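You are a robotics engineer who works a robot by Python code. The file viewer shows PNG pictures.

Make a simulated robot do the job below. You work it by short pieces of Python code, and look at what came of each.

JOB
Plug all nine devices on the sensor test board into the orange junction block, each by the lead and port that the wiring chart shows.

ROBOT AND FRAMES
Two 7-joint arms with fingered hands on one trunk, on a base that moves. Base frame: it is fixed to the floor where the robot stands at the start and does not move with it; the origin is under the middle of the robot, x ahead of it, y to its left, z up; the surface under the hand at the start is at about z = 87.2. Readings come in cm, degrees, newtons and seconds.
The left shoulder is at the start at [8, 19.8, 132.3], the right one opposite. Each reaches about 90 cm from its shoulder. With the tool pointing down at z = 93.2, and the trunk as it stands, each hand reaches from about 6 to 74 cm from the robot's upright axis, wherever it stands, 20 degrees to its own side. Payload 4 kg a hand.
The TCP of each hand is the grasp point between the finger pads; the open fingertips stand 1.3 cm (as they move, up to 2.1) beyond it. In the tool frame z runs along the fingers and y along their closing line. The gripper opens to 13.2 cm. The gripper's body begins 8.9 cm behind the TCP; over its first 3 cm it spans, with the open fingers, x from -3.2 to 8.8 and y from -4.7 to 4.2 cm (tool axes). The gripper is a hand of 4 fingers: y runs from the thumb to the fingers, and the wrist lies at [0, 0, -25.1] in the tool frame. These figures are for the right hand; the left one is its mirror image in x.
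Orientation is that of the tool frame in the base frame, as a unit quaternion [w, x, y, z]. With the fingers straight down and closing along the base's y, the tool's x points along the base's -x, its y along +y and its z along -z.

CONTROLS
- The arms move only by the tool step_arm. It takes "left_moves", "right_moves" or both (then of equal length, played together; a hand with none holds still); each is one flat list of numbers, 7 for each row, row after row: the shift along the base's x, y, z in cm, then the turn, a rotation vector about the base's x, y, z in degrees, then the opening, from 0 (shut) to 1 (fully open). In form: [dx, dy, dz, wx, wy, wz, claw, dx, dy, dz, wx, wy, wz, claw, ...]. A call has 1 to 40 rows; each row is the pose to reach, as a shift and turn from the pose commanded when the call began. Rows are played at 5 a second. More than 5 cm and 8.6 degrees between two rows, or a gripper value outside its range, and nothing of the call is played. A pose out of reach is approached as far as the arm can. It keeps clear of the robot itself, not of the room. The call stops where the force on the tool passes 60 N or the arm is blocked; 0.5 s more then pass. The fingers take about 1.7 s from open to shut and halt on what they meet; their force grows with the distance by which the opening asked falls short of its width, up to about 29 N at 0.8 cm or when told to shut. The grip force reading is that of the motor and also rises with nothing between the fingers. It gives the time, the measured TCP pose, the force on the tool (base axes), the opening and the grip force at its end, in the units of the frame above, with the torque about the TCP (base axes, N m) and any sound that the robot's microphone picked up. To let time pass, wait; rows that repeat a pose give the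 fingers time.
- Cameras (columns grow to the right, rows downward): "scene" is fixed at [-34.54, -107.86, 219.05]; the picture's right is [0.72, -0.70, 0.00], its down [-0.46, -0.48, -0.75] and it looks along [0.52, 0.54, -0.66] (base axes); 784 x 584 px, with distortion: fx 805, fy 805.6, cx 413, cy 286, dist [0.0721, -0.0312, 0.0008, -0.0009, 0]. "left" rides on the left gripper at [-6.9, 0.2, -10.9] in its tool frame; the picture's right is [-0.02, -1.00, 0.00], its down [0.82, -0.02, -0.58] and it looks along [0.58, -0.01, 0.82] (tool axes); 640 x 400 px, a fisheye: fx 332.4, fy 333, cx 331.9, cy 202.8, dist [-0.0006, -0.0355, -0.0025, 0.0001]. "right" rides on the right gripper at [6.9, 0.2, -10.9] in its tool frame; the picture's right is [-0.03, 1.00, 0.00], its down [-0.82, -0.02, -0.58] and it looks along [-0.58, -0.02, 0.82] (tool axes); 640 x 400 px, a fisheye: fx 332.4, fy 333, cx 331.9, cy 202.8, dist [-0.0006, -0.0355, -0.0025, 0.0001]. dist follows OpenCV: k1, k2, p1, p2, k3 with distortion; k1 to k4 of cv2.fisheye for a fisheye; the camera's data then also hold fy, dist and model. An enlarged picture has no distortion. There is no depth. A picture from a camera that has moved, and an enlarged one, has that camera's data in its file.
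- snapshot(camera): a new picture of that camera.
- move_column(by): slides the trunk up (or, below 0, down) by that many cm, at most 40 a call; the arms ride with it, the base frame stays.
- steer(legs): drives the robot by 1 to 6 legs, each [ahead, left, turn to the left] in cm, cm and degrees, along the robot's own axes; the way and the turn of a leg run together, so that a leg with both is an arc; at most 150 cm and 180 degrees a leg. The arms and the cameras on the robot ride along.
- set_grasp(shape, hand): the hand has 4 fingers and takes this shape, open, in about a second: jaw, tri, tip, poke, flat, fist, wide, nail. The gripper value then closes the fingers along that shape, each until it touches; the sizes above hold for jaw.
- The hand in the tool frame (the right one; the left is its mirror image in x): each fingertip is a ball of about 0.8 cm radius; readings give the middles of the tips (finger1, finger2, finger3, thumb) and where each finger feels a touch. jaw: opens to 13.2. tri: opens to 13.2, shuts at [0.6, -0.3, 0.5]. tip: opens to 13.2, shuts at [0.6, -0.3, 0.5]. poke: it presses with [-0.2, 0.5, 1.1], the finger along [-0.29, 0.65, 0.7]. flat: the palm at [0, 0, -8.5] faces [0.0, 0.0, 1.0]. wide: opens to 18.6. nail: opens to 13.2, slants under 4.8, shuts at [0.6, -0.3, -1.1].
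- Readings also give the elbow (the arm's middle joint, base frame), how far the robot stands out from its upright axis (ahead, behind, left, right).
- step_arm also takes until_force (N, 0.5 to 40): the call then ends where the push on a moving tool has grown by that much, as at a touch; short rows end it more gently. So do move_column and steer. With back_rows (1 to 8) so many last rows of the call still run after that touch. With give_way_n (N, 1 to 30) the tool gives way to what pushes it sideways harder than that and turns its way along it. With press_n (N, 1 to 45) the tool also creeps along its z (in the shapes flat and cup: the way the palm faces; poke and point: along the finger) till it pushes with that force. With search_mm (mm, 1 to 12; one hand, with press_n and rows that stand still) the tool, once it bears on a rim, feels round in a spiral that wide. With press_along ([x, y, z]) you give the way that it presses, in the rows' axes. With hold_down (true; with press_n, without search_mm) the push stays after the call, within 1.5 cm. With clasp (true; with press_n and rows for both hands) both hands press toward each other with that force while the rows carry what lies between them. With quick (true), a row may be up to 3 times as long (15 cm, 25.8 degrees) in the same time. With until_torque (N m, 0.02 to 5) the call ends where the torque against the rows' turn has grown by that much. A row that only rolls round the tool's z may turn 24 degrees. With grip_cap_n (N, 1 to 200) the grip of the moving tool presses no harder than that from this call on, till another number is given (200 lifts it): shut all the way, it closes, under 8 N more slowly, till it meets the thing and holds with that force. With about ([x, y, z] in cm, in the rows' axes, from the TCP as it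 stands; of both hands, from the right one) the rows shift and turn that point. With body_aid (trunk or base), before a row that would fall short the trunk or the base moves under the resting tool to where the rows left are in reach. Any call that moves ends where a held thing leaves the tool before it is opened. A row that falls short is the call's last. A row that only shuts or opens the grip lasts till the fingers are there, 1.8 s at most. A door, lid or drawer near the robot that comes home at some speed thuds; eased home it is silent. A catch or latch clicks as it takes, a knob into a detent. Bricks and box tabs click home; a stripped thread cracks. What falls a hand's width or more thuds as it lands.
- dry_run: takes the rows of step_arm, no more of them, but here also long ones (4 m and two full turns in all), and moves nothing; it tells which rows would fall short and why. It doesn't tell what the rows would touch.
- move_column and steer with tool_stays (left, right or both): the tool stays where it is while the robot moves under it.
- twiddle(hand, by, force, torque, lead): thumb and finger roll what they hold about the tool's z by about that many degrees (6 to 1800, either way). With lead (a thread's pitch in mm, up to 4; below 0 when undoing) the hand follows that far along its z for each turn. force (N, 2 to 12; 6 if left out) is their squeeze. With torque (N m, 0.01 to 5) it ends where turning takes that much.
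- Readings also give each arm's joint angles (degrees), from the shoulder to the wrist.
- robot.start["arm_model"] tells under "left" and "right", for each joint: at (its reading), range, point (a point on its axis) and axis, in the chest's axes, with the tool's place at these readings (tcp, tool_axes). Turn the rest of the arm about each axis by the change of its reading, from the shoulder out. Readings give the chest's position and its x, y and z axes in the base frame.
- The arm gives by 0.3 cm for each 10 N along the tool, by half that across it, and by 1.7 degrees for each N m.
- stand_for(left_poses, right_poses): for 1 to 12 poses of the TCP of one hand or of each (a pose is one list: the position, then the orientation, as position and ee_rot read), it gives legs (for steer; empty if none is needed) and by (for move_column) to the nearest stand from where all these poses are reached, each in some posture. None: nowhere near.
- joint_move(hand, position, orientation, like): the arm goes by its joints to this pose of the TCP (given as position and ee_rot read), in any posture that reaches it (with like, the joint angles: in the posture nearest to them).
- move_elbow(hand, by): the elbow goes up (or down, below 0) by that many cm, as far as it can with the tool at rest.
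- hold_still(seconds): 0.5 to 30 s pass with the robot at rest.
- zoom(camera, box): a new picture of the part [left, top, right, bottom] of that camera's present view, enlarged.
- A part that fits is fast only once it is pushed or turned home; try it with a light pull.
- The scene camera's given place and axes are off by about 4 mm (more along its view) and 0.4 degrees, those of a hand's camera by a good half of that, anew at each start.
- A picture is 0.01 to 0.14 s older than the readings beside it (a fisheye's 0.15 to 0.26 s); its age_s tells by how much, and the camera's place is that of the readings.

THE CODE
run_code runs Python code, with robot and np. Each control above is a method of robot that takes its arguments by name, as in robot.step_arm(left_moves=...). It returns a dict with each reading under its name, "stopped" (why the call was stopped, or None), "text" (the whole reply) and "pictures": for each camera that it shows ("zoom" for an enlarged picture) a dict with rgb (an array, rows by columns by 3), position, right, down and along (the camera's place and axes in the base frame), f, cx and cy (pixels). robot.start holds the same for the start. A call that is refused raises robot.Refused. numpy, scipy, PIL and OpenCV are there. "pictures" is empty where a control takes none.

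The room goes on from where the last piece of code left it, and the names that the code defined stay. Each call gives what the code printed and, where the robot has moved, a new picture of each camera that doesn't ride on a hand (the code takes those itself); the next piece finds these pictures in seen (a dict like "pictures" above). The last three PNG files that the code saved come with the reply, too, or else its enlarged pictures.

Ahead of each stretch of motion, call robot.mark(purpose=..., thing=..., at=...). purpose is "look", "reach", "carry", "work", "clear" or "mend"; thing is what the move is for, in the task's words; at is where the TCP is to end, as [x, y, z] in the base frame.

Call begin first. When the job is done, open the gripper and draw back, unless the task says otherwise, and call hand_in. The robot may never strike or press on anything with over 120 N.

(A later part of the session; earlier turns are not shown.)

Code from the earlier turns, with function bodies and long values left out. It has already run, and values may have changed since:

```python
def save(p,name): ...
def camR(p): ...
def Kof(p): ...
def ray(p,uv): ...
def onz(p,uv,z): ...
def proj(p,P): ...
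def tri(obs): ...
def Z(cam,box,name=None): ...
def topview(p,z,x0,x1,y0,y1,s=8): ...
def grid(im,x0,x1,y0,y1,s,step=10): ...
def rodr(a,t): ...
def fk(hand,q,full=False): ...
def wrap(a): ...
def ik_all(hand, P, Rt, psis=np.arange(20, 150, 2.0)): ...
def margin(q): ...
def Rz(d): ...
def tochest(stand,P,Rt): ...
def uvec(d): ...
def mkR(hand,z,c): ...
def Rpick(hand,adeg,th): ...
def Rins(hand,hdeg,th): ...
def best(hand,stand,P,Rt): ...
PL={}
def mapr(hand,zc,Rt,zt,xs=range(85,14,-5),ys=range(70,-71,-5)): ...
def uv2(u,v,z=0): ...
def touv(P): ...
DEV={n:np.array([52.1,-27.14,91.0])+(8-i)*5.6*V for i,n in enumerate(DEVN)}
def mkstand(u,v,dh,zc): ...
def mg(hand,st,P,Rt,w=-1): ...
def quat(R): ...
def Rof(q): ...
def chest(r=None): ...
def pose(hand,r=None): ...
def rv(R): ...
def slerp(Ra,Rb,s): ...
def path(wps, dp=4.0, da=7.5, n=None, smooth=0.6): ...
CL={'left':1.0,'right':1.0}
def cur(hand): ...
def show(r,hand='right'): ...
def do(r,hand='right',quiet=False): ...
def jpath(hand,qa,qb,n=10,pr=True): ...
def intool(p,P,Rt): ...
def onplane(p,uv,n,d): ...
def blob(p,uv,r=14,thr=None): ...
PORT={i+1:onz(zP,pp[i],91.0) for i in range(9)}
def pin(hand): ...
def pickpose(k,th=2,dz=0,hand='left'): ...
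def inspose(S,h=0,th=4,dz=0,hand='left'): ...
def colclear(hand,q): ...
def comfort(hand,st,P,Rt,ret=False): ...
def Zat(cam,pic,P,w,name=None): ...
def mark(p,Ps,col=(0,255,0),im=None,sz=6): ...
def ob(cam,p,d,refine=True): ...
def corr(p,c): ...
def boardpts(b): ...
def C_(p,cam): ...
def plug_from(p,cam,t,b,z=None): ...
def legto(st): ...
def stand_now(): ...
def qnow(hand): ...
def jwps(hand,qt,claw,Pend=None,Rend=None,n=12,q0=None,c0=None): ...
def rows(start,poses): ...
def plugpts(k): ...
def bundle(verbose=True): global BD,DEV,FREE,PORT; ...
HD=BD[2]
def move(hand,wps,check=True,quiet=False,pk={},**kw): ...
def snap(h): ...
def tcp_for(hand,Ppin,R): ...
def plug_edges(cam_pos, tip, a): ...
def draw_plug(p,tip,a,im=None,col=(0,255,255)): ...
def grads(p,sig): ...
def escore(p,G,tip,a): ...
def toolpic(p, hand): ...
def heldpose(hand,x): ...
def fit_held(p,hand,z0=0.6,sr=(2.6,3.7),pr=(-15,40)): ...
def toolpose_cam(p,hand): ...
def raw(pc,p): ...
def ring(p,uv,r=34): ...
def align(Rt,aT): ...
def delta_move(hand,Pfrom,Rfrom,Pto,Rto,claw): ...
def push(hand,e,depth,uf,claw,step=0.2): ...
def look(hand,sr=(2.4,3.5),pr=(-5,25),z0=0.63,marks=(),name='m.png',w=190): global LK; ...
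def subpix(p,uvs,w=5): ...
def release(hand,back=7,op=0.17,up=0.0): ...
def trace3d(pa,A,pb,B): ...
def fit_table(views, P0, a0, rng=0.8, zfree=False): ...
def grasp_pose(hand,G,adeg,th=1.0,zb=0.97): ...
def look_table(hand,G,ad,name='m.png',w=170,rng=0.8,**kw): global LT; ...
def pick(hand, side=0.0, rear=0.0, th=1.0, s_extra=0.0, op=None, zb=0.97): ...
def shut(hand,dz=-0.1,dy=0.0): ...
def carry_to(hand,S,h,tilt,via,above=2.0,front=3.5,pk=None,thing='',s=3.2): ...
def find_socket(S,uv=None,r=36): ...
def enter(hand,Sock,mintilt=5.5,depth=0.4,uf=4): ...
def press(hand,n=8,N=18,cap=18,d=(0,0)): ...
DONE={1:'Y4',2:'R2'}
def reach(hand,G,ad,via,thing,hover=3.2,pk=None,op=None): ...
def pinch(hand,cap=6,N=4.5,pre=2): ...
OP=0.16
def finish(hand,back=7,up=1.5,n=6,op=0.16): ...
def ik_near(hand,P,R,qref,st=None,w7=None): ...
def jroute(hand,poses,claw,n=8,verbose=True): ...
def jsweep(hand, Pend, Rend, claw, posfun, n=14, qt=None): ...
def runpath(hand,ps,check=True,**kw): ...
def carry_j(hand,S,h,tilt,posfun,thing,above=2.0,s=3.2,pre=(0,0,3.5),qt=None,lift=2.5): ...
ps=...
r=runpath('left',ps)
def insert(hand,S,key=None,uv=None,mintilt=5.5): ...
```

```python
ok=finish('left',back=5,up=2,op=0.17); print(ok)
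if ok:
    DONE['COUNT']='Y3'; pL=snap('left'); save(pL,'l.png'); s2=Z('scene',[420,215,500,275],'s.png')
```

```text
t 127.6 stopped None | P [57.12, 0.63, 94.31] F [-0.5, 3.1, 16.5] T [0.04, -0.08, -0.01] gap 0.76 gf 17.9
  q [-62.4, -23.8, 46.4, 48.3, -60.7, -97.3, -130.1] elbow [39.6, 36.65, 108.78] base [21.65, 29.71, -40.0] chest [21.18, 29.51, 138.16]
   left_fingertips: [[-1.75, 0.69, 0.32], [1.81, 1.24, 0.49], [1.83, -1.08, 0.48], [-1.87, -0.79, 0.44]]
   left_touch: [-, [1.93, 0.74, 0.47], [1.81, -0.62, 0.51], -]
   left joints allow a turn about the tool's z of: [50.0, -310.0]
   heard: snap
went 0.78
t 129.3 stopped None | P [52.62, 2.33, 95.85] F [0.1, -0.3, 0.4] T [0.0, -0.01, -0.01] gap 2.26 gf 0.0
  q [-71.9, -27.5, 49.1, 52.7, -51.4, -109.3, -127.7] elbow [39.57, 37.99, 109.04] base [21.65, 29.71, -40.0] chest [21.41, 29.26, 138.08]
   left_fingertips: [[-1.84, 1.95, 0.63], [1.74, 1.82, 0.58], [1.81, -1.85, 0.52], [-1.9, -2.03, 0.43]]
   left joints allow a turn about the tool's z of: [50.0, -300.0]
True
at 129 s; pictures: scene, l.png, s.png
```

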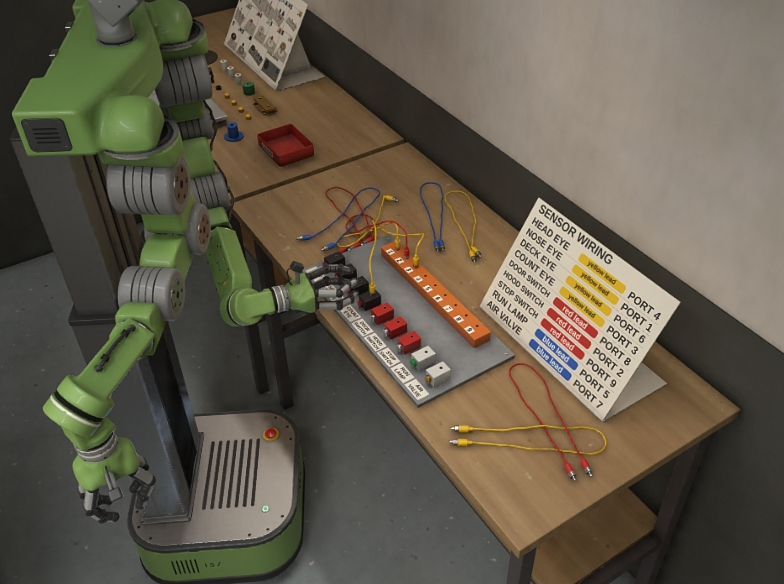

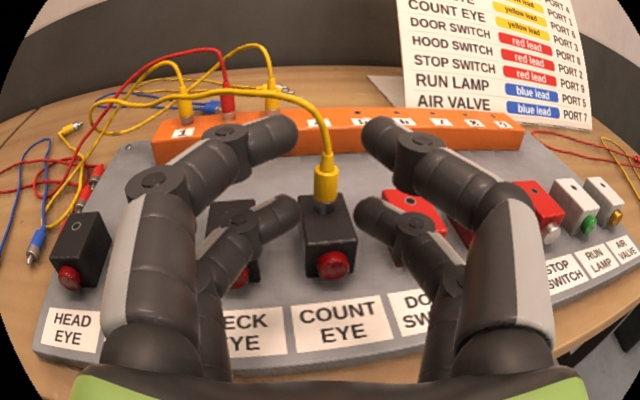

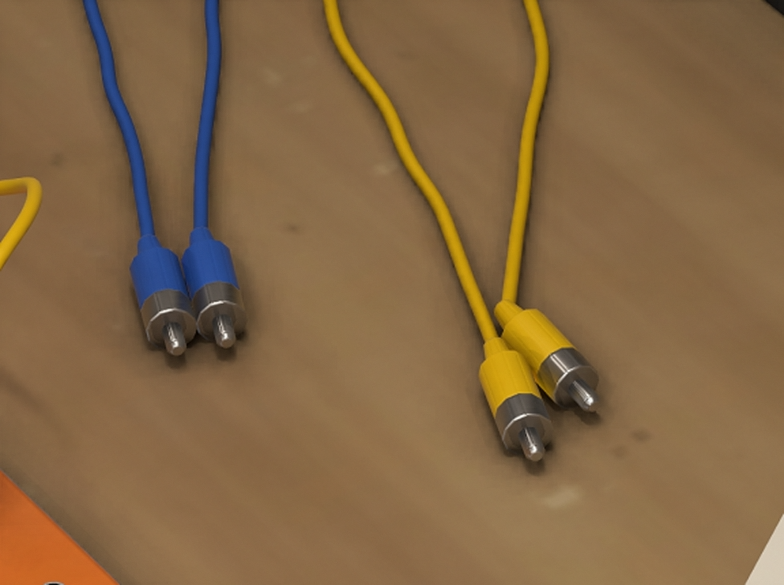

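```python
for k,(t,b) in {'Y2a':((535,457),(493,340)),'Y2b':((592,408),(503,305)),'B1a':((177,352),(148,238)),'B1b':((225,344),(200,231))}.items():
    PL[k],L=plug_from(s2,'scene',t,b); print(k,PL[k],L)
def pc(k,P): 
    G,ad=PL[k]; d=np.array(P)-G; return np.array([3.2-d@uvec(ad),d@uvec(ad+90)])   # s, l (l>0: picture's right)
for nm,pts in (('Y2a cord',[(493,340),(470,290),(440,205),(400,130)]),('Y2b cord',[(508,305),(515,250),(523,170),(535,90)]),('Y2b',[(592,408),(503,305)])):
    print(nm,[pc('Y2a',x).round(1).tolist() for x in onz(C_(s2,'scene'),pts,86.4)])
for nm,pts in (('B1a cord',[(148,238),(143,190),(125,120),(100,40)]),('B1b cord',[(200,231),(203,170),(210,90),(212,20)])):
    print(nm,[pc('B1a',x).round(1).tolist() for x in onz(C_(s2,'scene'),pts,86.4)])
G,ad=PL['Y2a']; Pg,Rg=grasp_pose('left',G,ad,0.3)
for (u,v,dh) in [(-24,84,-35),(-22,82,-35),(-22,80,-30),(-21,78,-35),(-22,76,-40)]:
    st=mkstand(u,v,dh,138.1); print((u,v,dh),[comfort('left',st,Pg-uvec(ad)*b+[0,0,z],Rg) for b,z in ((0,0),(6,0),(6,6))],[comfort('left',st,*inspose(PORT[i],h,6)) for i,h in ((4,20),(5,13),(6,13),(7,13),(8,13))],[comfort('left',st,*inspose(DEV['HEAD'],h,3)) for h in (-20,0,20)])
```

```text
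Y2a (array([89.14, -3.11, 86.7 ]), np.float64(-124.52644029732483)) 4.952565448647004
Y2b (array([90.86, -2.44, 86.7 ]), np.float64(-108.33439778133736)) 4.841944497703901
B1a (array([85.62,  6.47, 86.7 ]), np.float64(-126.52218608825007)) 4.951426019139829
B1b (array([86.84,  5.74, 86.7 ]), np.float64(-127.97181596923704)) 4.903574892777785
Y2a cord [[5.2, 0.1], [7.4, -0.0], [11.2, -0.0], [14.7, -0.4]]
Y2b cord [[6.6, 0.8], [8.9, 1.6], [12.3, 2.6], [15.8, 3.7]]
Y2b [[2.0, 2.0], [6.6, 0.7]]
B1a cord [[5.2, 0.1], [7.3, 0.3], [10.5, 0.3], [14.3, 0.1]]
B1b cord [[5.3, 1.5], [8.0, 2.0], [11.5, 2.8], [14.7, 3.4]]
(-24, 84, -35) [28, 21, 30] [24, 23, 18, 19, -1] [-1, -1, 4]
(-22, 82, -35) [31, 25, 33] [21, 21, 20, 16, 19] [-1, -1, -1]
(-22, 80, -30) [27, 21, 32] [19, 19, 21, 16, 17] [-1, -1, -1]
(-21, 78, -35) [31, 21, 29] [18, 17, 20, 20, 16] [-1, -1, -1]
(-22, 76, -40) [27, 20, 26] [22, 21, 19, 24, 20] [-1, -1, -1]
at 129 s; pictures: none, as the robot has not moved
```

```python
def rel_to_now(st,P,R):
    # the pose to hold now so that it becomes (P,R) after driving to st
    x,y,h,zc=stand_now(); Pc,Rc=tochest((st[0],st[1],st[2],zc),P,R); return Rz(h)@Pc+[x,y,zc],Rz(h)@Rc
stB=mkstand(-22,82,-35,138.1)
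Ph=Pg+uvec(ad)*5.5+[0,0,14]; Pn,Rn=rel_to_now(stB,Ph,Rg); print(Pn,legto(stB))
robot.mark(purpose="reach",thing="yellow lead's plug for port 4",at=Pg.round(1).tolist())
P,Rt=pose('left')
w=[(P+[0,0,4],Rt,OP)]+jsweep('left',Pn,Rn,OP,[(P+[0,0,4],0.001),((55,2,104.5),0.25),((70,2,105),0.7)])
r=runpath('left',path([cur('left')]+w,smooth=0.5))
if r and not r['stopped']:
    do(robot.steer(legs=[legto(stB)]),'left')
    r=move('left',[(Pg+uvec(ad)*6.3+[0,0,3.2],Rg,OP)])
    look_table('left',G,ad,w=200)
```

```text
[ 83.78  10.01 101.48] [10.899159652571289, -3.5928956637240446, -5.755963830951629]
q [ -71.9  -27.5   49.1   52.7  -51.4 -109.3 -127.7] -> [   6.   21.   47.   42.   56. -142. -120.]
t 133.7 stopped None | P [83.79, 9.94, 101.31] F [0.5, 0.0, 0.4] T [0.04, 0.01, -0.03] gap 2.18 gf 0.1
  q [6.0, 17.4, 56.6, 31.6, 50.4, -134.4, -124.4] elbow [58.81, 27.31, 121.92] base [21.65, 29.71, -40.0] chest [21.6, 29.19, 138.9]
   left_fingertips: [[-1.84, 1.95, 0.63], [1.74, 1.82, 0.58], [1.81, -1.85, 0.52], [-1.95, -1.94, 0.48]]
   left joints allow a turn about the tool's z of: [70.0, -300.0]
t 135.7 stopped None | P [87.1, -6.54, 101.18] F [0.2, 0.5, 0.4] T [0.0, 0.0, 0.04] gap 2.18 gf 0.0
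  q [6.0, 17.2, 56.7, 31.8, 50.3, -134.4, -124.4] elbow [63.94, 13.0, 121.43] base [27.09, 18.97, -45.5] chest [27.37, 19.13, 138.95]
   left_fingertips: [[-1.84, 1.95, 0.63], [1.74, 1.82, 0.58], [1.81, -1.85, 0.52], [-1.95, -1.94, 0.48]]
t 136.9 stopped None | P [86.7, -6.67, 90.76] F [-0.5, -0.1, 0.2] T [-0.01, 0.04, 0.04] gap 2.18 gf 0.0
  q [5.5, 18.6, 40.4, 35.0, 38.8, -115.6, -135.5] elbow [63.12, 13.66, 117.35] base [27.07, 19.0, -45.5] chest [27.29, 19.09, 138.97]
   left_fingertips: [[-1.84, 1.95, 0.63], [1.74, 1.82, 0.58], [1.81, -1.85, 0.52], [-1.95, -1.94, 0.48]]
   left joints allow a turn about the tool's z of: [40.0, -310.0]
plug [89.22 -3.21 86.7 ] head -123.6 pitch 1.4 score 2.7 shift [ 0.09 -0.1  -0.  ]
at 137 s; pictures: scene, m.png
```

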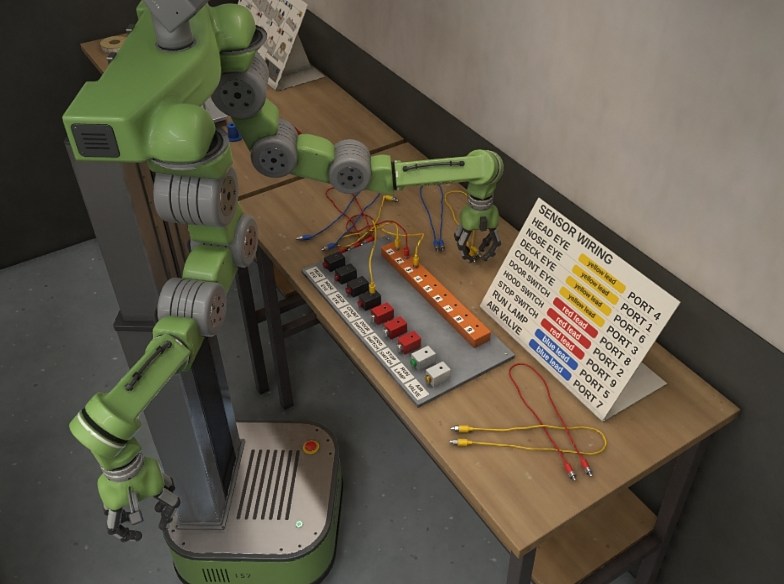

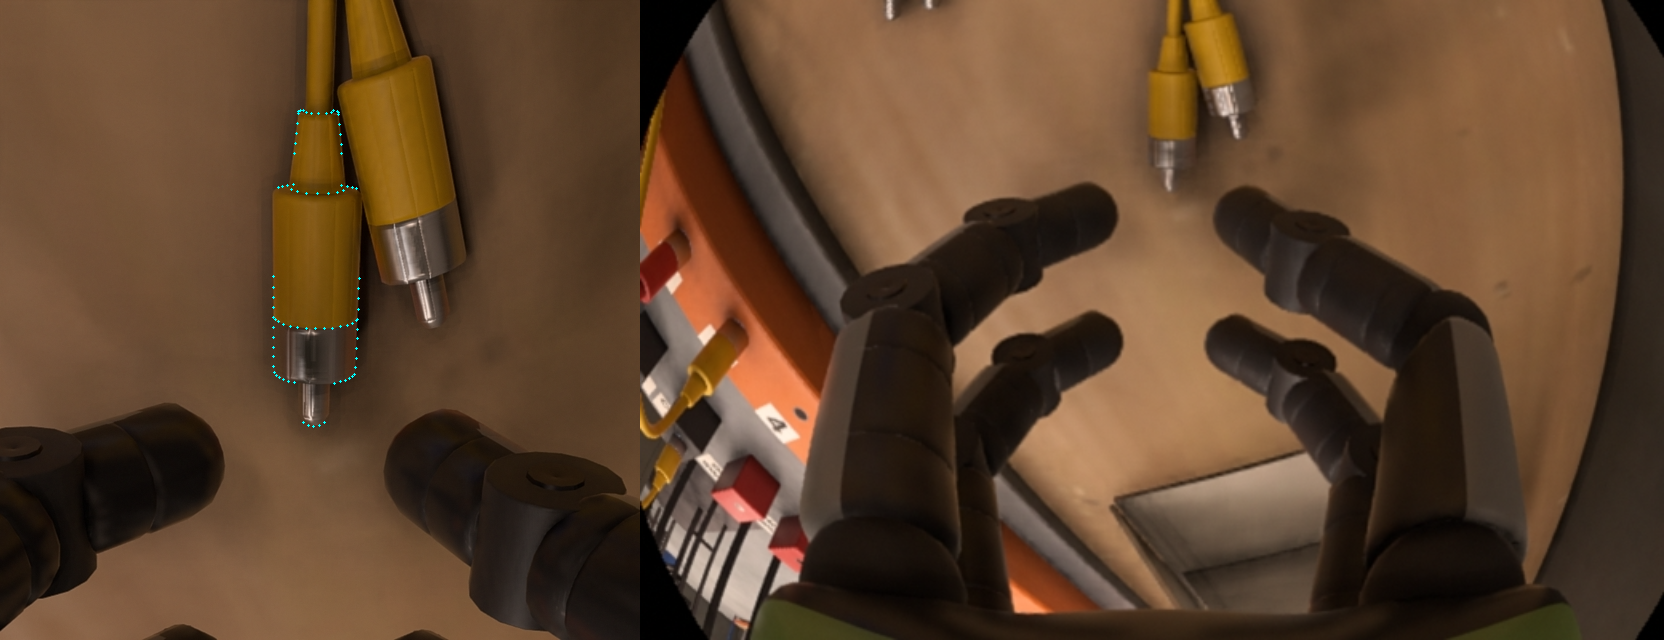

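```python
def slide(hand,offs,th=0.3,zb=0.97,dp=0.9,smooth=0.3,**kw):
    G,ad=LT['G'],LT['ad']; Pg,Rg=grasp_pose(hand,G,ad,th,zb); b=-uvec(ad); l=uvec(ad+90)
    w=[delta_move(hand,LT['Pc'],LT['Rc'],Pg+b*o[0]+l*o[1]+[0,0,o[2]],Rg,o[3] if len(o)>3 else CL[hand]) for o in offs]
    return move(hand,w,check=False,pk=dict(dp=dp,da=4,smooth=smooth),**kw)
r=slide('left',[(-6.6,-0.55,1.5),(-6.6,-0.55,0.13),(-5.6,-0.3,0.13),(-4,0.15,0.13),(-1,0.15,0.13),(0.1,0,0.13)])
look('left',sr=(2.0,4.0),pr=(-4,6),z0=0.8); save(LK['p'],'l.png')
```

```text
t 140.4 stopped None | P [90.11, -1.52, 87.55] F [0.8, -0.3, -0.6] T [-0.01, 0.02, -0.01] gap 2.18 gf 0.0
  q [12.1, 18.9, 35.6, 35.8, 35.6, -109.4, -144.9] elbow [64.59, 15.61, 116.34] base [27.07, 19.0, -45.5] chest [27.28, 19.14, 138.97]
   left_fingertips: [[-1.84, 1.95, 0.63], [1.74, 1.82, 0.58], [1.81, -1.85, 0.52], [-1.95, -1.94, 0.48]]
   left joints allow a turn about the tool's z of: [30.0, -320.0]
held s,pitch,y,yaw,z [ 3.12  1.33 -0.03 -1.01  0.82] score 3.09 | tip [87.42 -5.85 86.76] axis [-0.54 -0.84 -0.02]
at 141 s; pictures: scene, m.png, l.png
```

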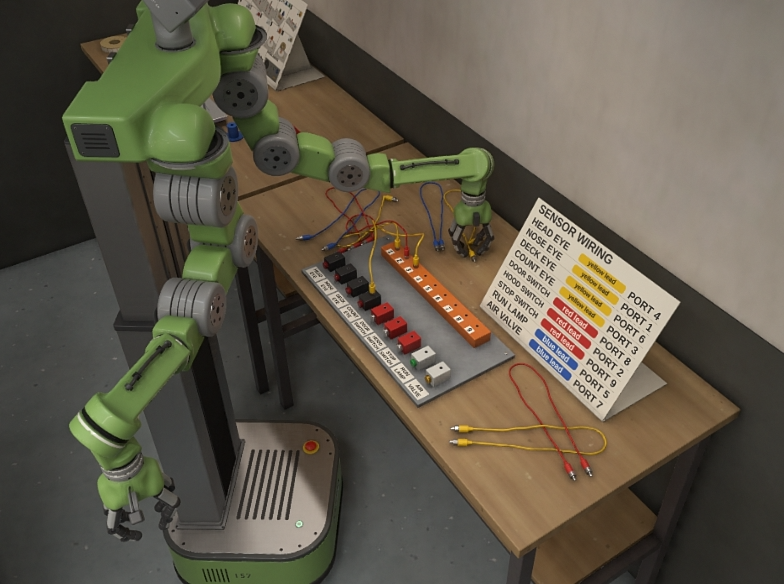

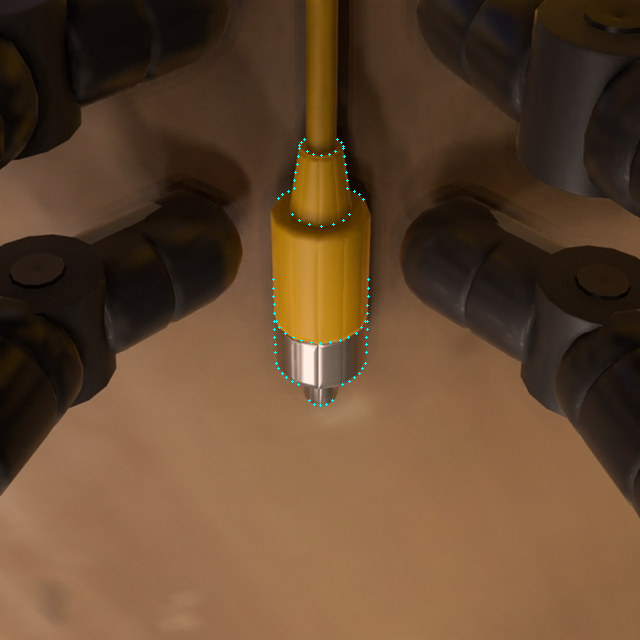

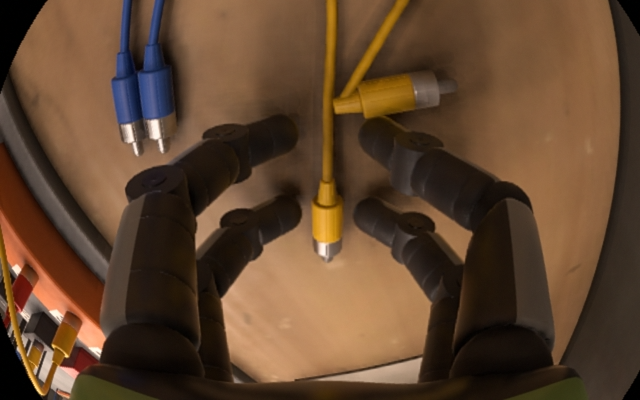

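```python
r=pinch('left')
look('left',sr=(2.8,3.5),pr=(-4,8),z0=0.65,name='m1.png')
if LK['x'][4]<0.8 and LK['sc']>2.3:
    r=carry_to('left',PORT[4],20,6,[((86,-3,95),0.2),((77,-5,102),0.8),((70.5,-4.5,101),1.0)],front=0,thing="yellow lead's plug to port 4",pk=dict(dp=3,da=7,smooth=0.5))
    if r: look('left',sr=(2.8,3.6),pr=(-10,20),z0=0.72,marks=[PORT[4],PORT[5]]); s2=Z('scene',[330,160,530,310],'s.png')
```

```text
t 142.2 stopped None | P [90.14, -1.78, 87.45] F [0.2, -0.2, 3.3] T [-0.01, 0.03, -0.02] gap 1.15 gf 5.9
  q [12.2, 19.3, 35.0, 35.6, 35.4, -108.8, -145.2] elbow [64.74, 15.59, 116.14] base [27.07, 19.0, -45.5] chest [27.18, 19.27, 138.95]
   left_fingertips: [[-1.8, 0.58, 0.25], [1.85, 1.16, 0.49], [1.82, -1.3, 0.47], [-1.9, -0.86, 0.29]]
   left_touch: [-, [1.82, 0.68, 0.72], [1.84, -0.82, 0.62], -]
   left joints allow a turn about the tool's z of: [30.0, -320.0]
held s,pitch,y,yaw,z [ 3.06  1.07 -0.05 -0.5   0.62] score 3.11 | tip [87.47 -5.79 86.87] axis [-0.55 -0.84 -0.01]
t 145.4 stopped stopped in row 14 (left hand): the held thing left the tool; the commanded pose is now the measured one | P [76.67, -4.76, 101.55] F [0.5, 0.0, -0.4] T [0.0, 0.03, 0.0] gap 0.94 gf 5.8
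  q [-32.7, -14.1, 49.0, 63.0, -26.2, -120.3, -137.9] elbow [48.58, 19.13, 110.96] base [27.07, 19.0, -45.5] chest [27.15, 19.23, 138.94]
   left_fingertips: [[-1.83, 0.47, 0.19], [1.85, 1.16, 0.49], [1.82, -1.3, 0.47], [-1.9, -0.81, 0.23]]
   left_touch: [-, [1.83, 0.64, 0.54], [1.95, -0.7, 0.58], -]
   left joints allow a turn about the tool's z of: [30.0, -310.0]
   stopped in row 14 (left hand): the held thing left the tool; the commanded pose is now the measured one
held s,pitch,y,yaw,z [ 3.13  0.1  -0.07 -0.78  0.78] score 2.4 | tip [75.87 -5.68 96.84] axis [-0.34 -0.23 -0.91]
at 146 s; pictures: scene, m1.png, m.png, s.png
```

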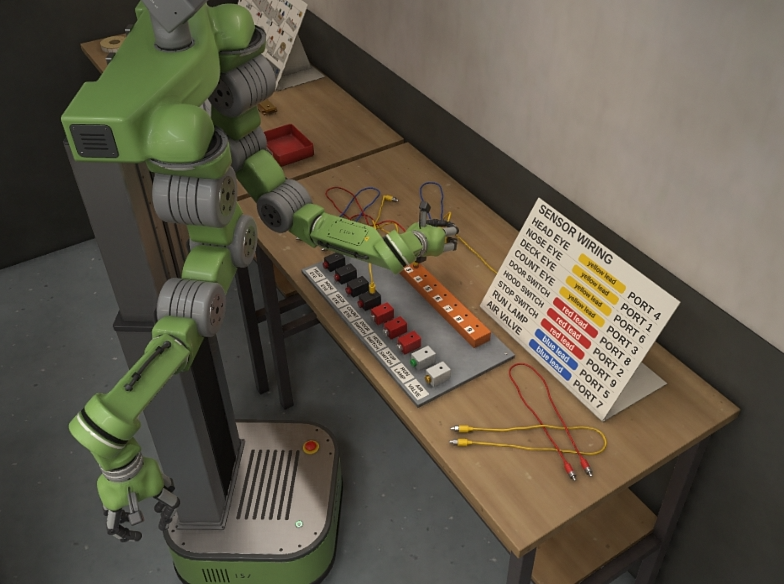

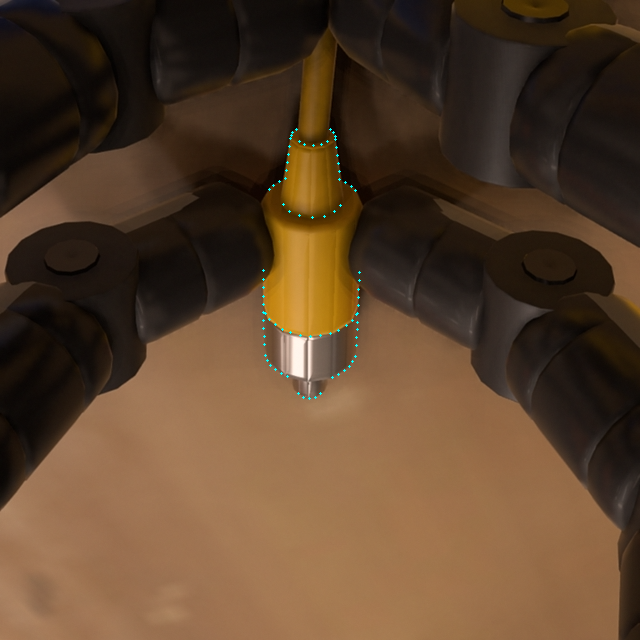

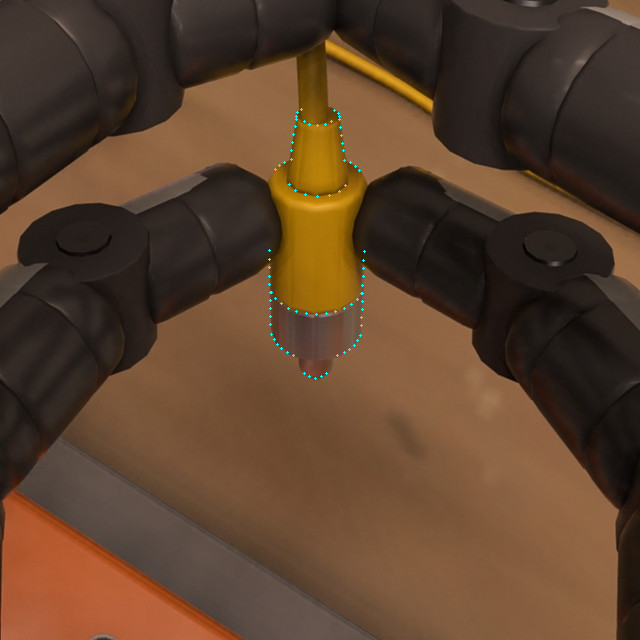

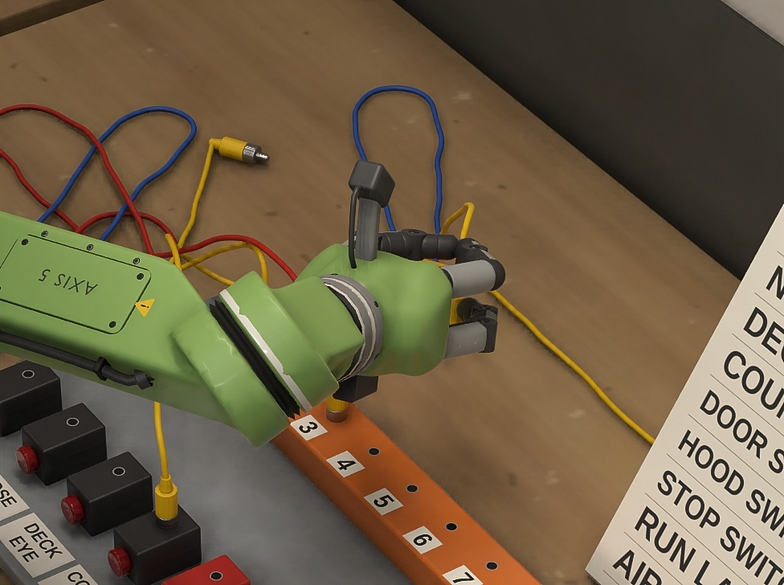

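```python
save(LK['p'],'l.png'); lB=Z('left',[0,0,640,400],'lB.png')
```

```text
at 146 s; pictures: l.png, lB.png
```

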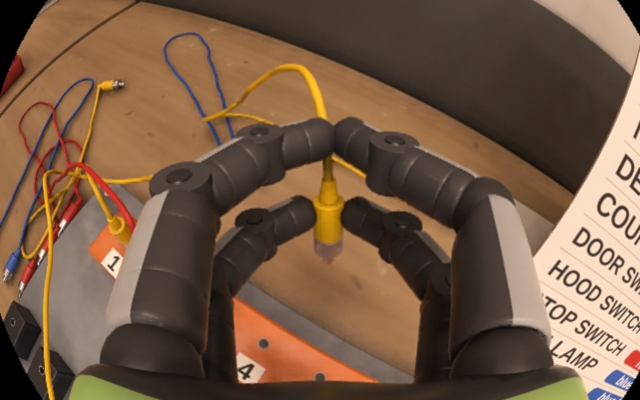

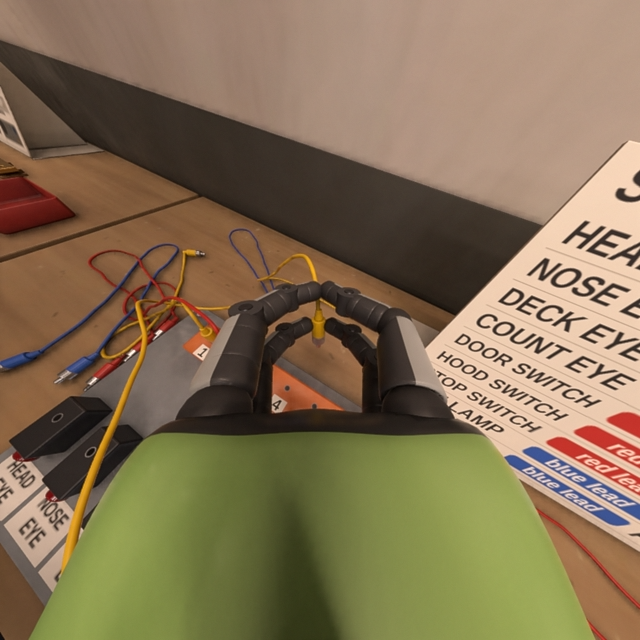

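```python
print(onz(C_(s2,'scene'),[(500,295),(580,372),(655,440)],86.3))
def goto_above(hand,S,h,tilt,via=(),above=2.0,s=3.2,pk=None):
    P,Rt=pose(hand); Ri=Rins(hand,HD+h,tilt); Pi=tcp_for(hand,S+[0,0,s+above],Ri)
    w=[(np.array(p,float),slerp(Rt,Ri,f),CL[hand]) for p,f in via]+[(Pi,Ri,CL[hand])]
    return move(hand,w,pk=pk or dict(dp=2.5,da=6.5,smooth=0.4))
r=goto_above('left',PORT[4],20,6,[((70.5,-4.5,101),1.0)])
if r: look('left',sr=(2.8,3.6),pr=(-10,20),z0=0.75,marks=[PORT[4],PORT[5]]); save(LK['p'],'l.png'); s2=Z('scene',[370,160,530,280],'s.png')
```

```text
[[ 92.45   5.02  86.3 ]
 [ 90.21  -4.39  86.3 ]
 [ 88.54 -12.46  86.3 ]]
t 147.5 stopped None | P [71.24, -3.48, 97.32] F [-0.3, -1.9, -0.7] T [-0.02, 0.01, 0.0] gap 0.94 gf 6.5
  q [-44.7, -15.9, 39.8, 56.0, -40.2, -122.0, -126.4] elbow [46.82, 22.27, 109.01] base [27.07, 19.0, -45.5] chest [27.11, 19.24, 138.97]
   left_fingertips: [[-1.83, 0.47, 0.19], [1.85, 1.16, 0.49], [1.82, -1.3, 0.47], [-1.9, -0.81, 0.23]]
   left_touch: [-, [1.77, 0.6, 0.62], [1.98, -0.64, 0.63], -]
   left joints allow a turn about the tool's z of: [50.0, -300.0]
held s,pitch,y,yaw,z [ 3.14 -0.28 -0.08 -0.73  0.79] score 2.34 | tip [71.39 -3.69 92.41] axis [-0.11 -0.04 -0.99]
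at 148 s; pictures: scene, m.png, l.png, s.png
```

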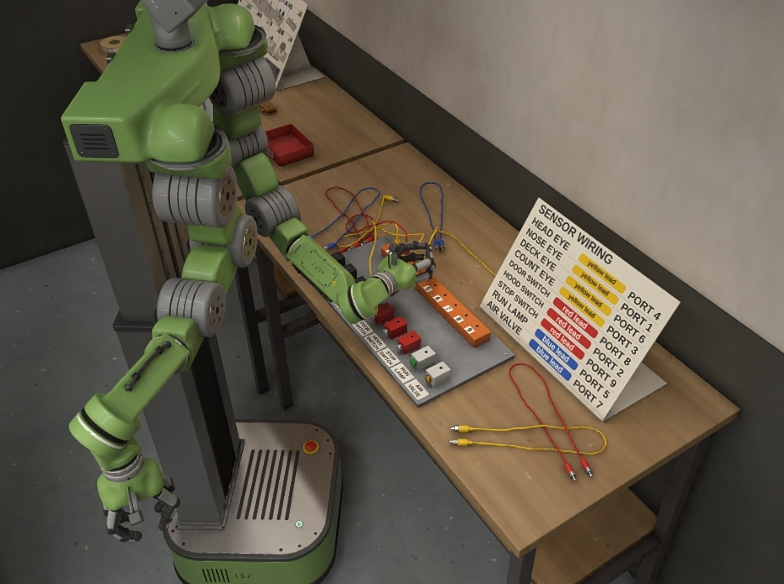

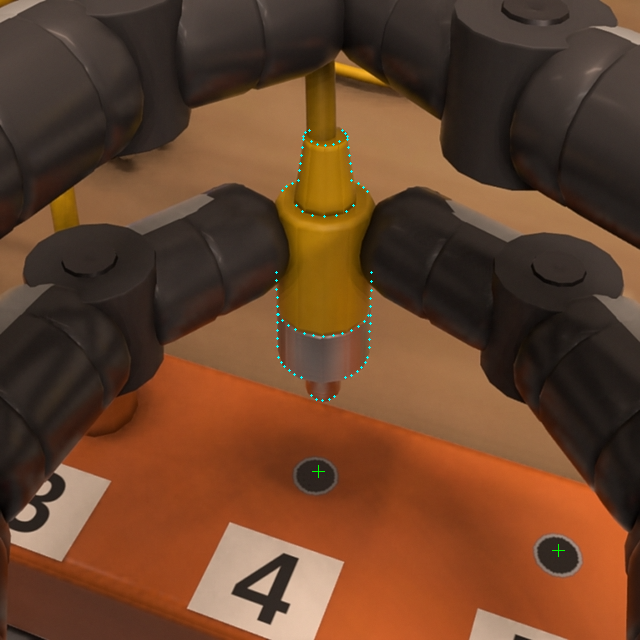

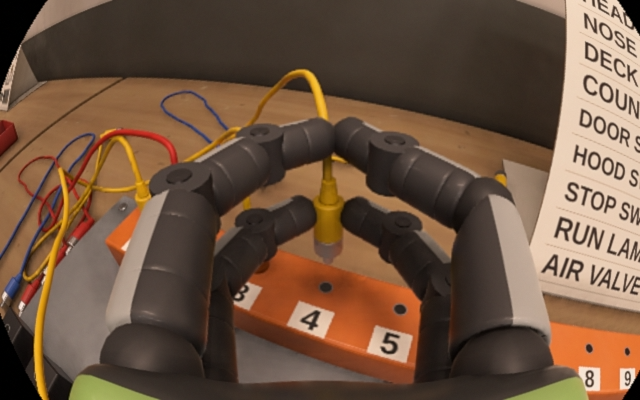

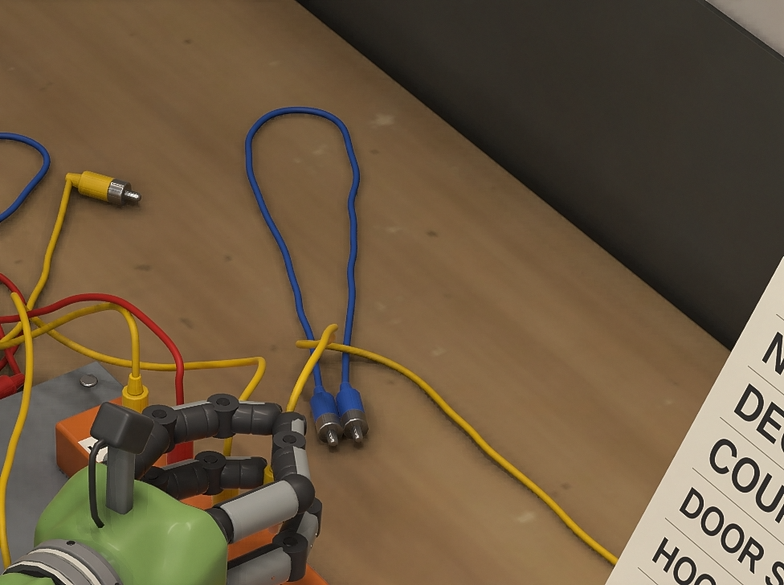

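```python
Sock=insert('left',PORT[4],4,mintilt=5.0)
```

```text
socket px [314.9  475.48] at [71.35 -3.62 90.25] off model [-0.1   0.03  0.  ]
tilt -0.3 height 2.16 lateral [-0.03  0.07]
t 149.6 stopped None | P [71.18, -3.61, 94.82] F [-0.1, 0.6, 3.5] T [-0.01, 0.0, 0.01] gap 0.94 gf 5.9
  q [-44.9, -12.2, 35.9, 51.1, -40.6, -121.7, -122.2] elbow [46.82, 21.2, 108.55] base [27.07, 19.0, -45.5] chest [27.05, 19.26, 138.89]
   left_fingertips: [[-1.83, 0.47, 0.19], [1.85, 1.16, 0.49], [1.82, -1.3, 0.47], [-1.9, -0.81, 0.23]]
   left_touch: [-, [1.8, 0.58, 0.61], [1.87, -0.72, 0.59], -]
   left joints allow a turn about the tool's z of: [50.0, -300.0]
held s,pitch,y,yaw,z [ 3.04  1.23 -0.09 -1.2   0.75] score 2.24 | tip [71.56 -3.62 90.13] axis [-0.06 -0.02 -1.  ]
at 150 s; pictures: scene, m1.png
```

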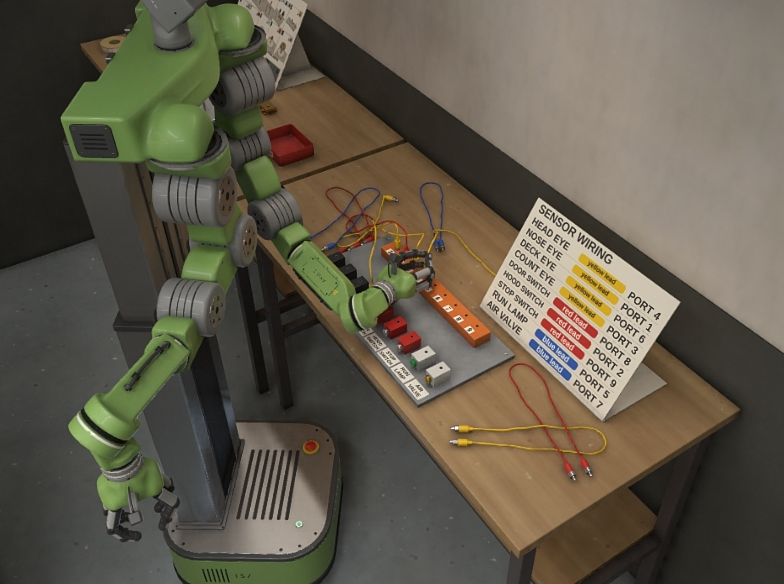

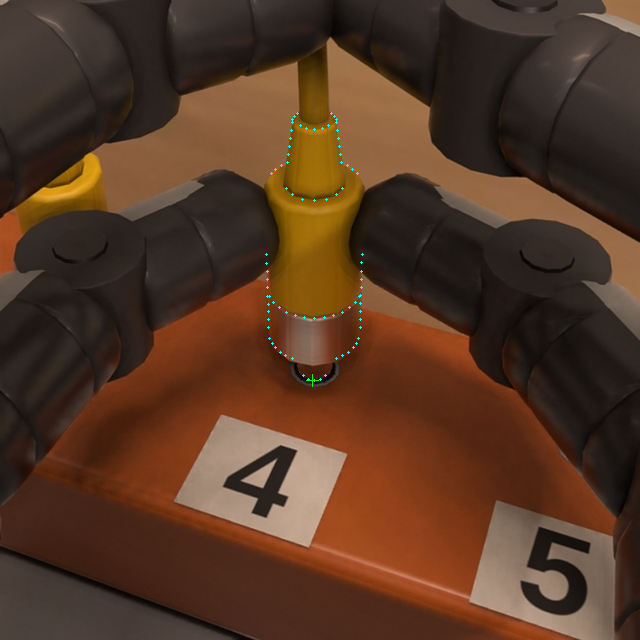

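```python
ok=finish('left',back=6,up=1.5); print(ok)
if ok:
    DONE[4]='Y2'; pL=snap('left'); save(pL,'l.png'); s2=Z('scene',[385,190,505,300],'s.png'); lB=Z('left',[180,0,560,240],'lB.png')
```

```text
t 156.0 stopped None | P [71.19, -3.6, 94.81] F [-0.4, 0.2, 4.2] T [0.0, -0.02, -0.01] gap 0.76 gf 18.0
  q [-44.9, -12.3, 35.9, 51.1, -40.6, -121.7, -122.3] elbow [46.82, 21.2, 108.55] base [27.07, 19.0, -45.5] chest [27.06, 19.26, 138.89]
   left_fingertips: [[-1.75, 0.29, 0.11], [1.84, 1.11, 0.52], [1.84, -1.23, 0.53], [-1.86, -0.58, 0.26]]
   left_touch: [-, [1.79, 0.59, 0.6], [1.89, -0.74, 0.59], -]
   left joints allow a turn about the tool's z of: [50.0, -300.0]
went 0.01
held s,pitch,y,yaw,z [ 3.08 -0.67 -0.1  -1.35  0.8 ] score 2.24 | tip [71.51 -3.65 90.08] axis [-0.09 -0.03 -1.  ]
False
at 157 s; pictures: scene, m.png
```

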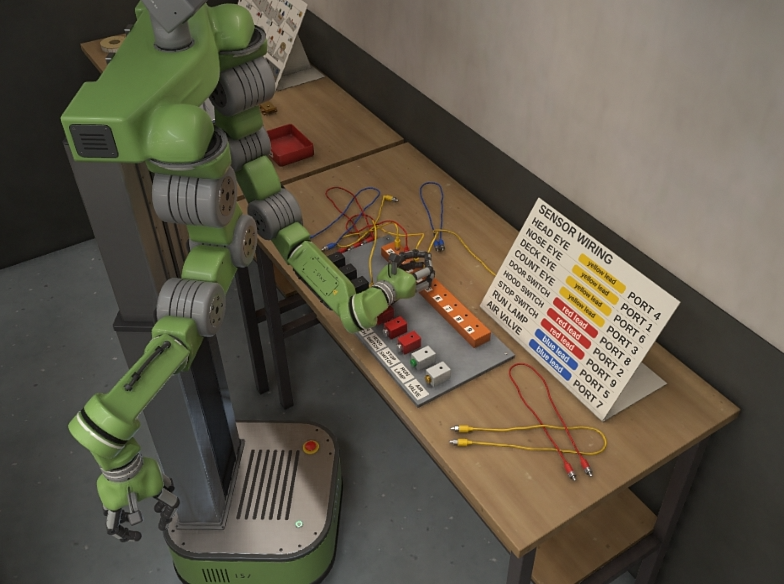

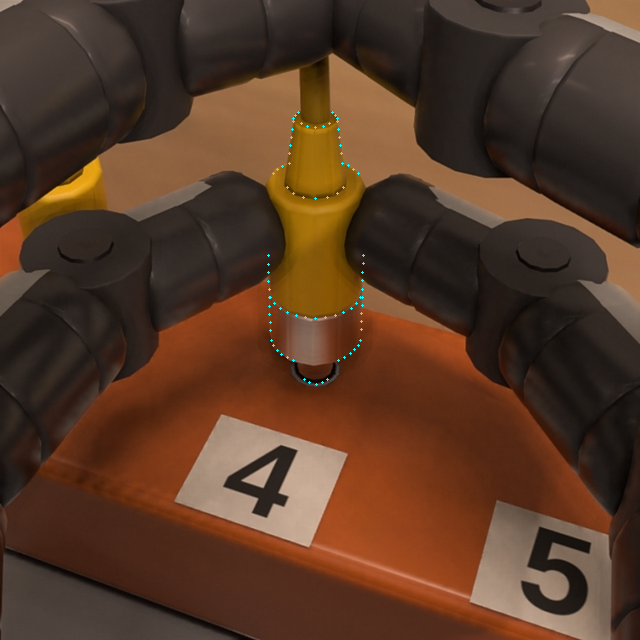

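```python
def press(hand,n=8,N=18,cap=18,d=(0,0)):
    z0=pose(hand)[0][2]; c=CL[hand]
    r=do(robot.step_arm(**{hand+'_moves':[float(d[0]),float(d[1]),0,0,0,0,c]*n},press_n=N,press_along=[0,0,-1],grip_cap_n=cap),hand); print('went',round(z0-pose(hand)[0][2],2)); return r
r=press('left',n=7,d=(-0.1,-0.03))
ok='snap' in r['text']
if ok:
    release('left',back=6,op=0.16,up=1.5)
    DONE[4]='Y2'; pL=snap('left'); save(pL,'l.png'); s2=Z('scene',[385,190,505,300],'s.png'); lB=Z('left',[180,0,560,240],'lB.png')
else: look('left',sr=(2.3,3.4),pr=(-10,20),z0=0.75)
```

```text
t 160.4 stopped None | P [70.8, -3.75, 94.04] F [-0.9, 0.5, 13.5] T [0.03, -0.07, 0.04] gap 0.76 gf 18.0
  q [-45.1, -10.4, 34.2, 49.0, -40.5, -121.9, -120.5] elbow [46.76, 20.57, 108.6] base [27.07, 19.0, -45.5] chest [26.92, 19.43, 139.05]
   left_fingertips: [[-1.75, 0.29, 0.11], [1.84, 1.11, 0.52], [1.84, -1.23, 0.53], [-1.86, -0.58, 0.26]]
   left_touch: [-, [1.84, 0.56, 0.62], [1.78, -0.66, 0.6], -]
   left joints allow a turn about the tool's z of: [60.0, -290.0]
   heard: snap
went 0.77
t 162.9 stopped None | P [65.25, -4.46, 95.54] F [-0.4, 0.1, -0.4] T [-0.03, -0.02, -0.05] gap 2.16 gf 0.0
  q [-54.1, -9.7, 35.0, 50.4, -28.2, -136.9, -112.4] elbow [45.45, 19.7, 108.65] base [27.07, 19.0, -45.5] chest [27.06, 19.22, 138.96]
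   left_fingertips: [[-1.79, 1.79, 0.45], [1.74, 1.83, 0.51], [1.78, -1.92, 0.46], [-1.9, -1.85, 0.53]]
   left joints allow a turn about the tool's z of: [60.0, -290.0]
at 163 s; pictures: scene, l.png, s.png, lB.png
```

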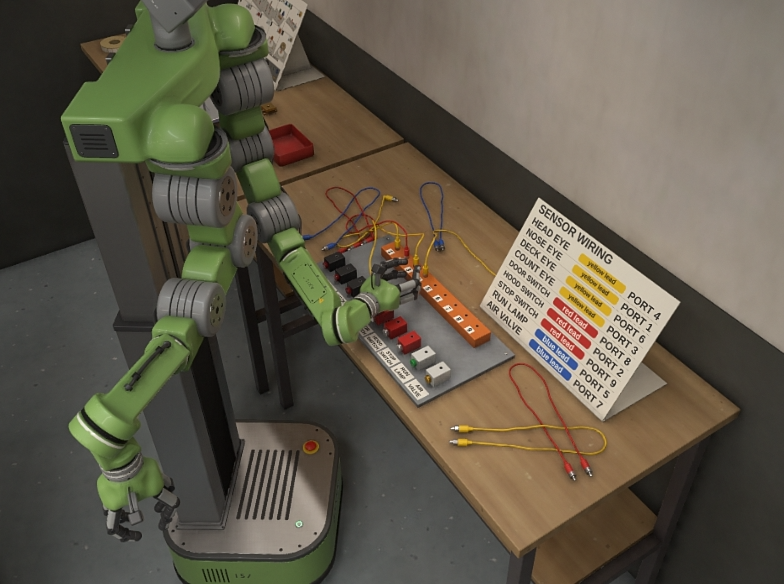

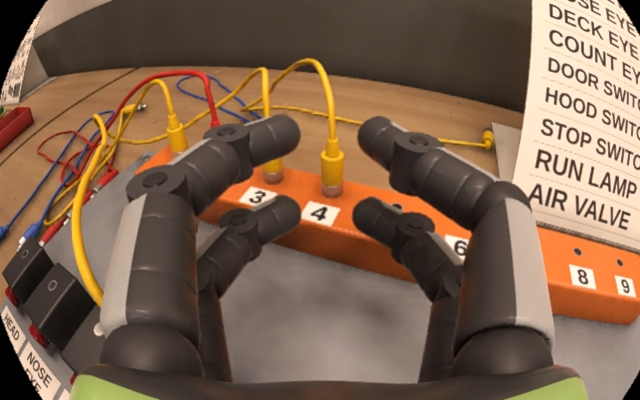

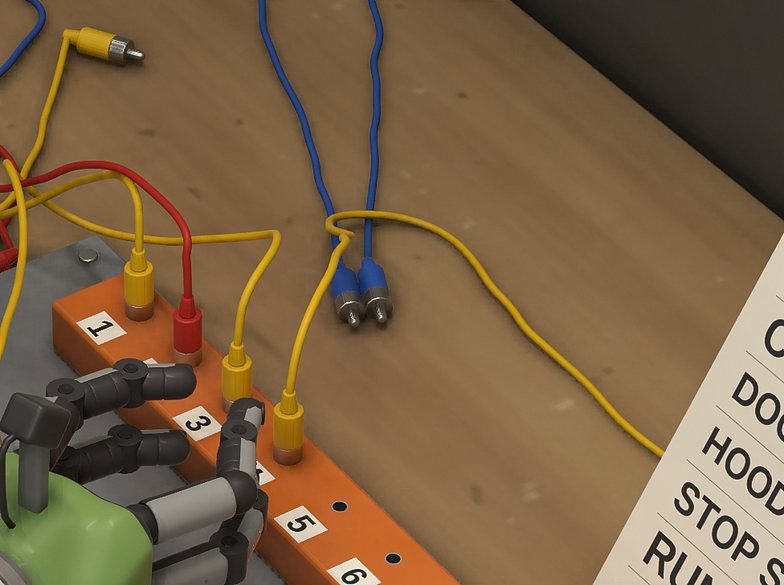

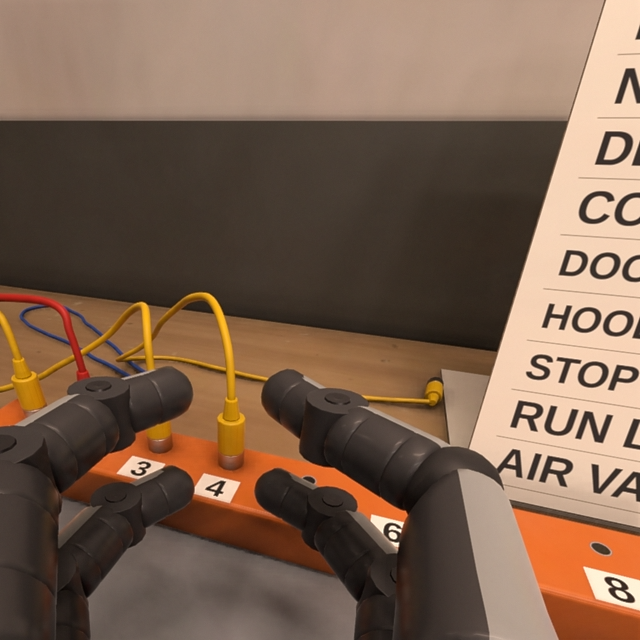

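```python
sc_=C_(s2,'scene'); lc_=C_(lB,'left')
print(trace3d(sc_,[(290,392),(294,360),(310,315),(322,288),(335,262),(344,245),(349,236)],lc_,[(231,402),(228,360),(215,305),(200,294),(180,303),(155,330),(130,350),(118,358)]).round(1))
print(trace3d(sc_,[(349,236),(338,231),(329,222)],lc_,[(180,303),(155,330),(130,350),(118,358)]).round(1))
print(trace3d(sc_,[(345,214),(385,215),(440,232),(490,285),(530,335),(600,400),(660,452)],lc_,[(118,358),(150,358),(200,365),(260,377),(365,398),(428,402)]).round(1))
lC=Zat('left',pL,[89,-17,86.7],70,'lC.png'); lD=Zat('left',pL,[86,9,88],80,'lD.png'); sD=Z('scene',[420,210,470,260],'sD.png')
```

```text
[[71.8 -3.5 93.9]
 [72.2 -3.2 95.3]
 [73.9 -2.6 96.5]
 [75.2 -2.1 97.1]
 [77.  -1.1 97.1]
 [78.6 -0.1 96.6]
 [79.8  0.7 96. ]]
[[80.2  1.1 95.7]
 [82.9  4.4 92.6]
 [85.8  7.7 89.8]]
[[ 88.5   9.3  87.9]
 [ 90.8   8.6  87. ]
 [ 92.6   6.5  86.1]
 [ 90.8   1.4  86.6]
 [ 89.   -2.9  86.9]
 [ 87.9  -8.5  86.8]
 [ 87.3 -12.9  86.6]]
at 163 s; pictures: lC.png, lD.png, sD.png
```

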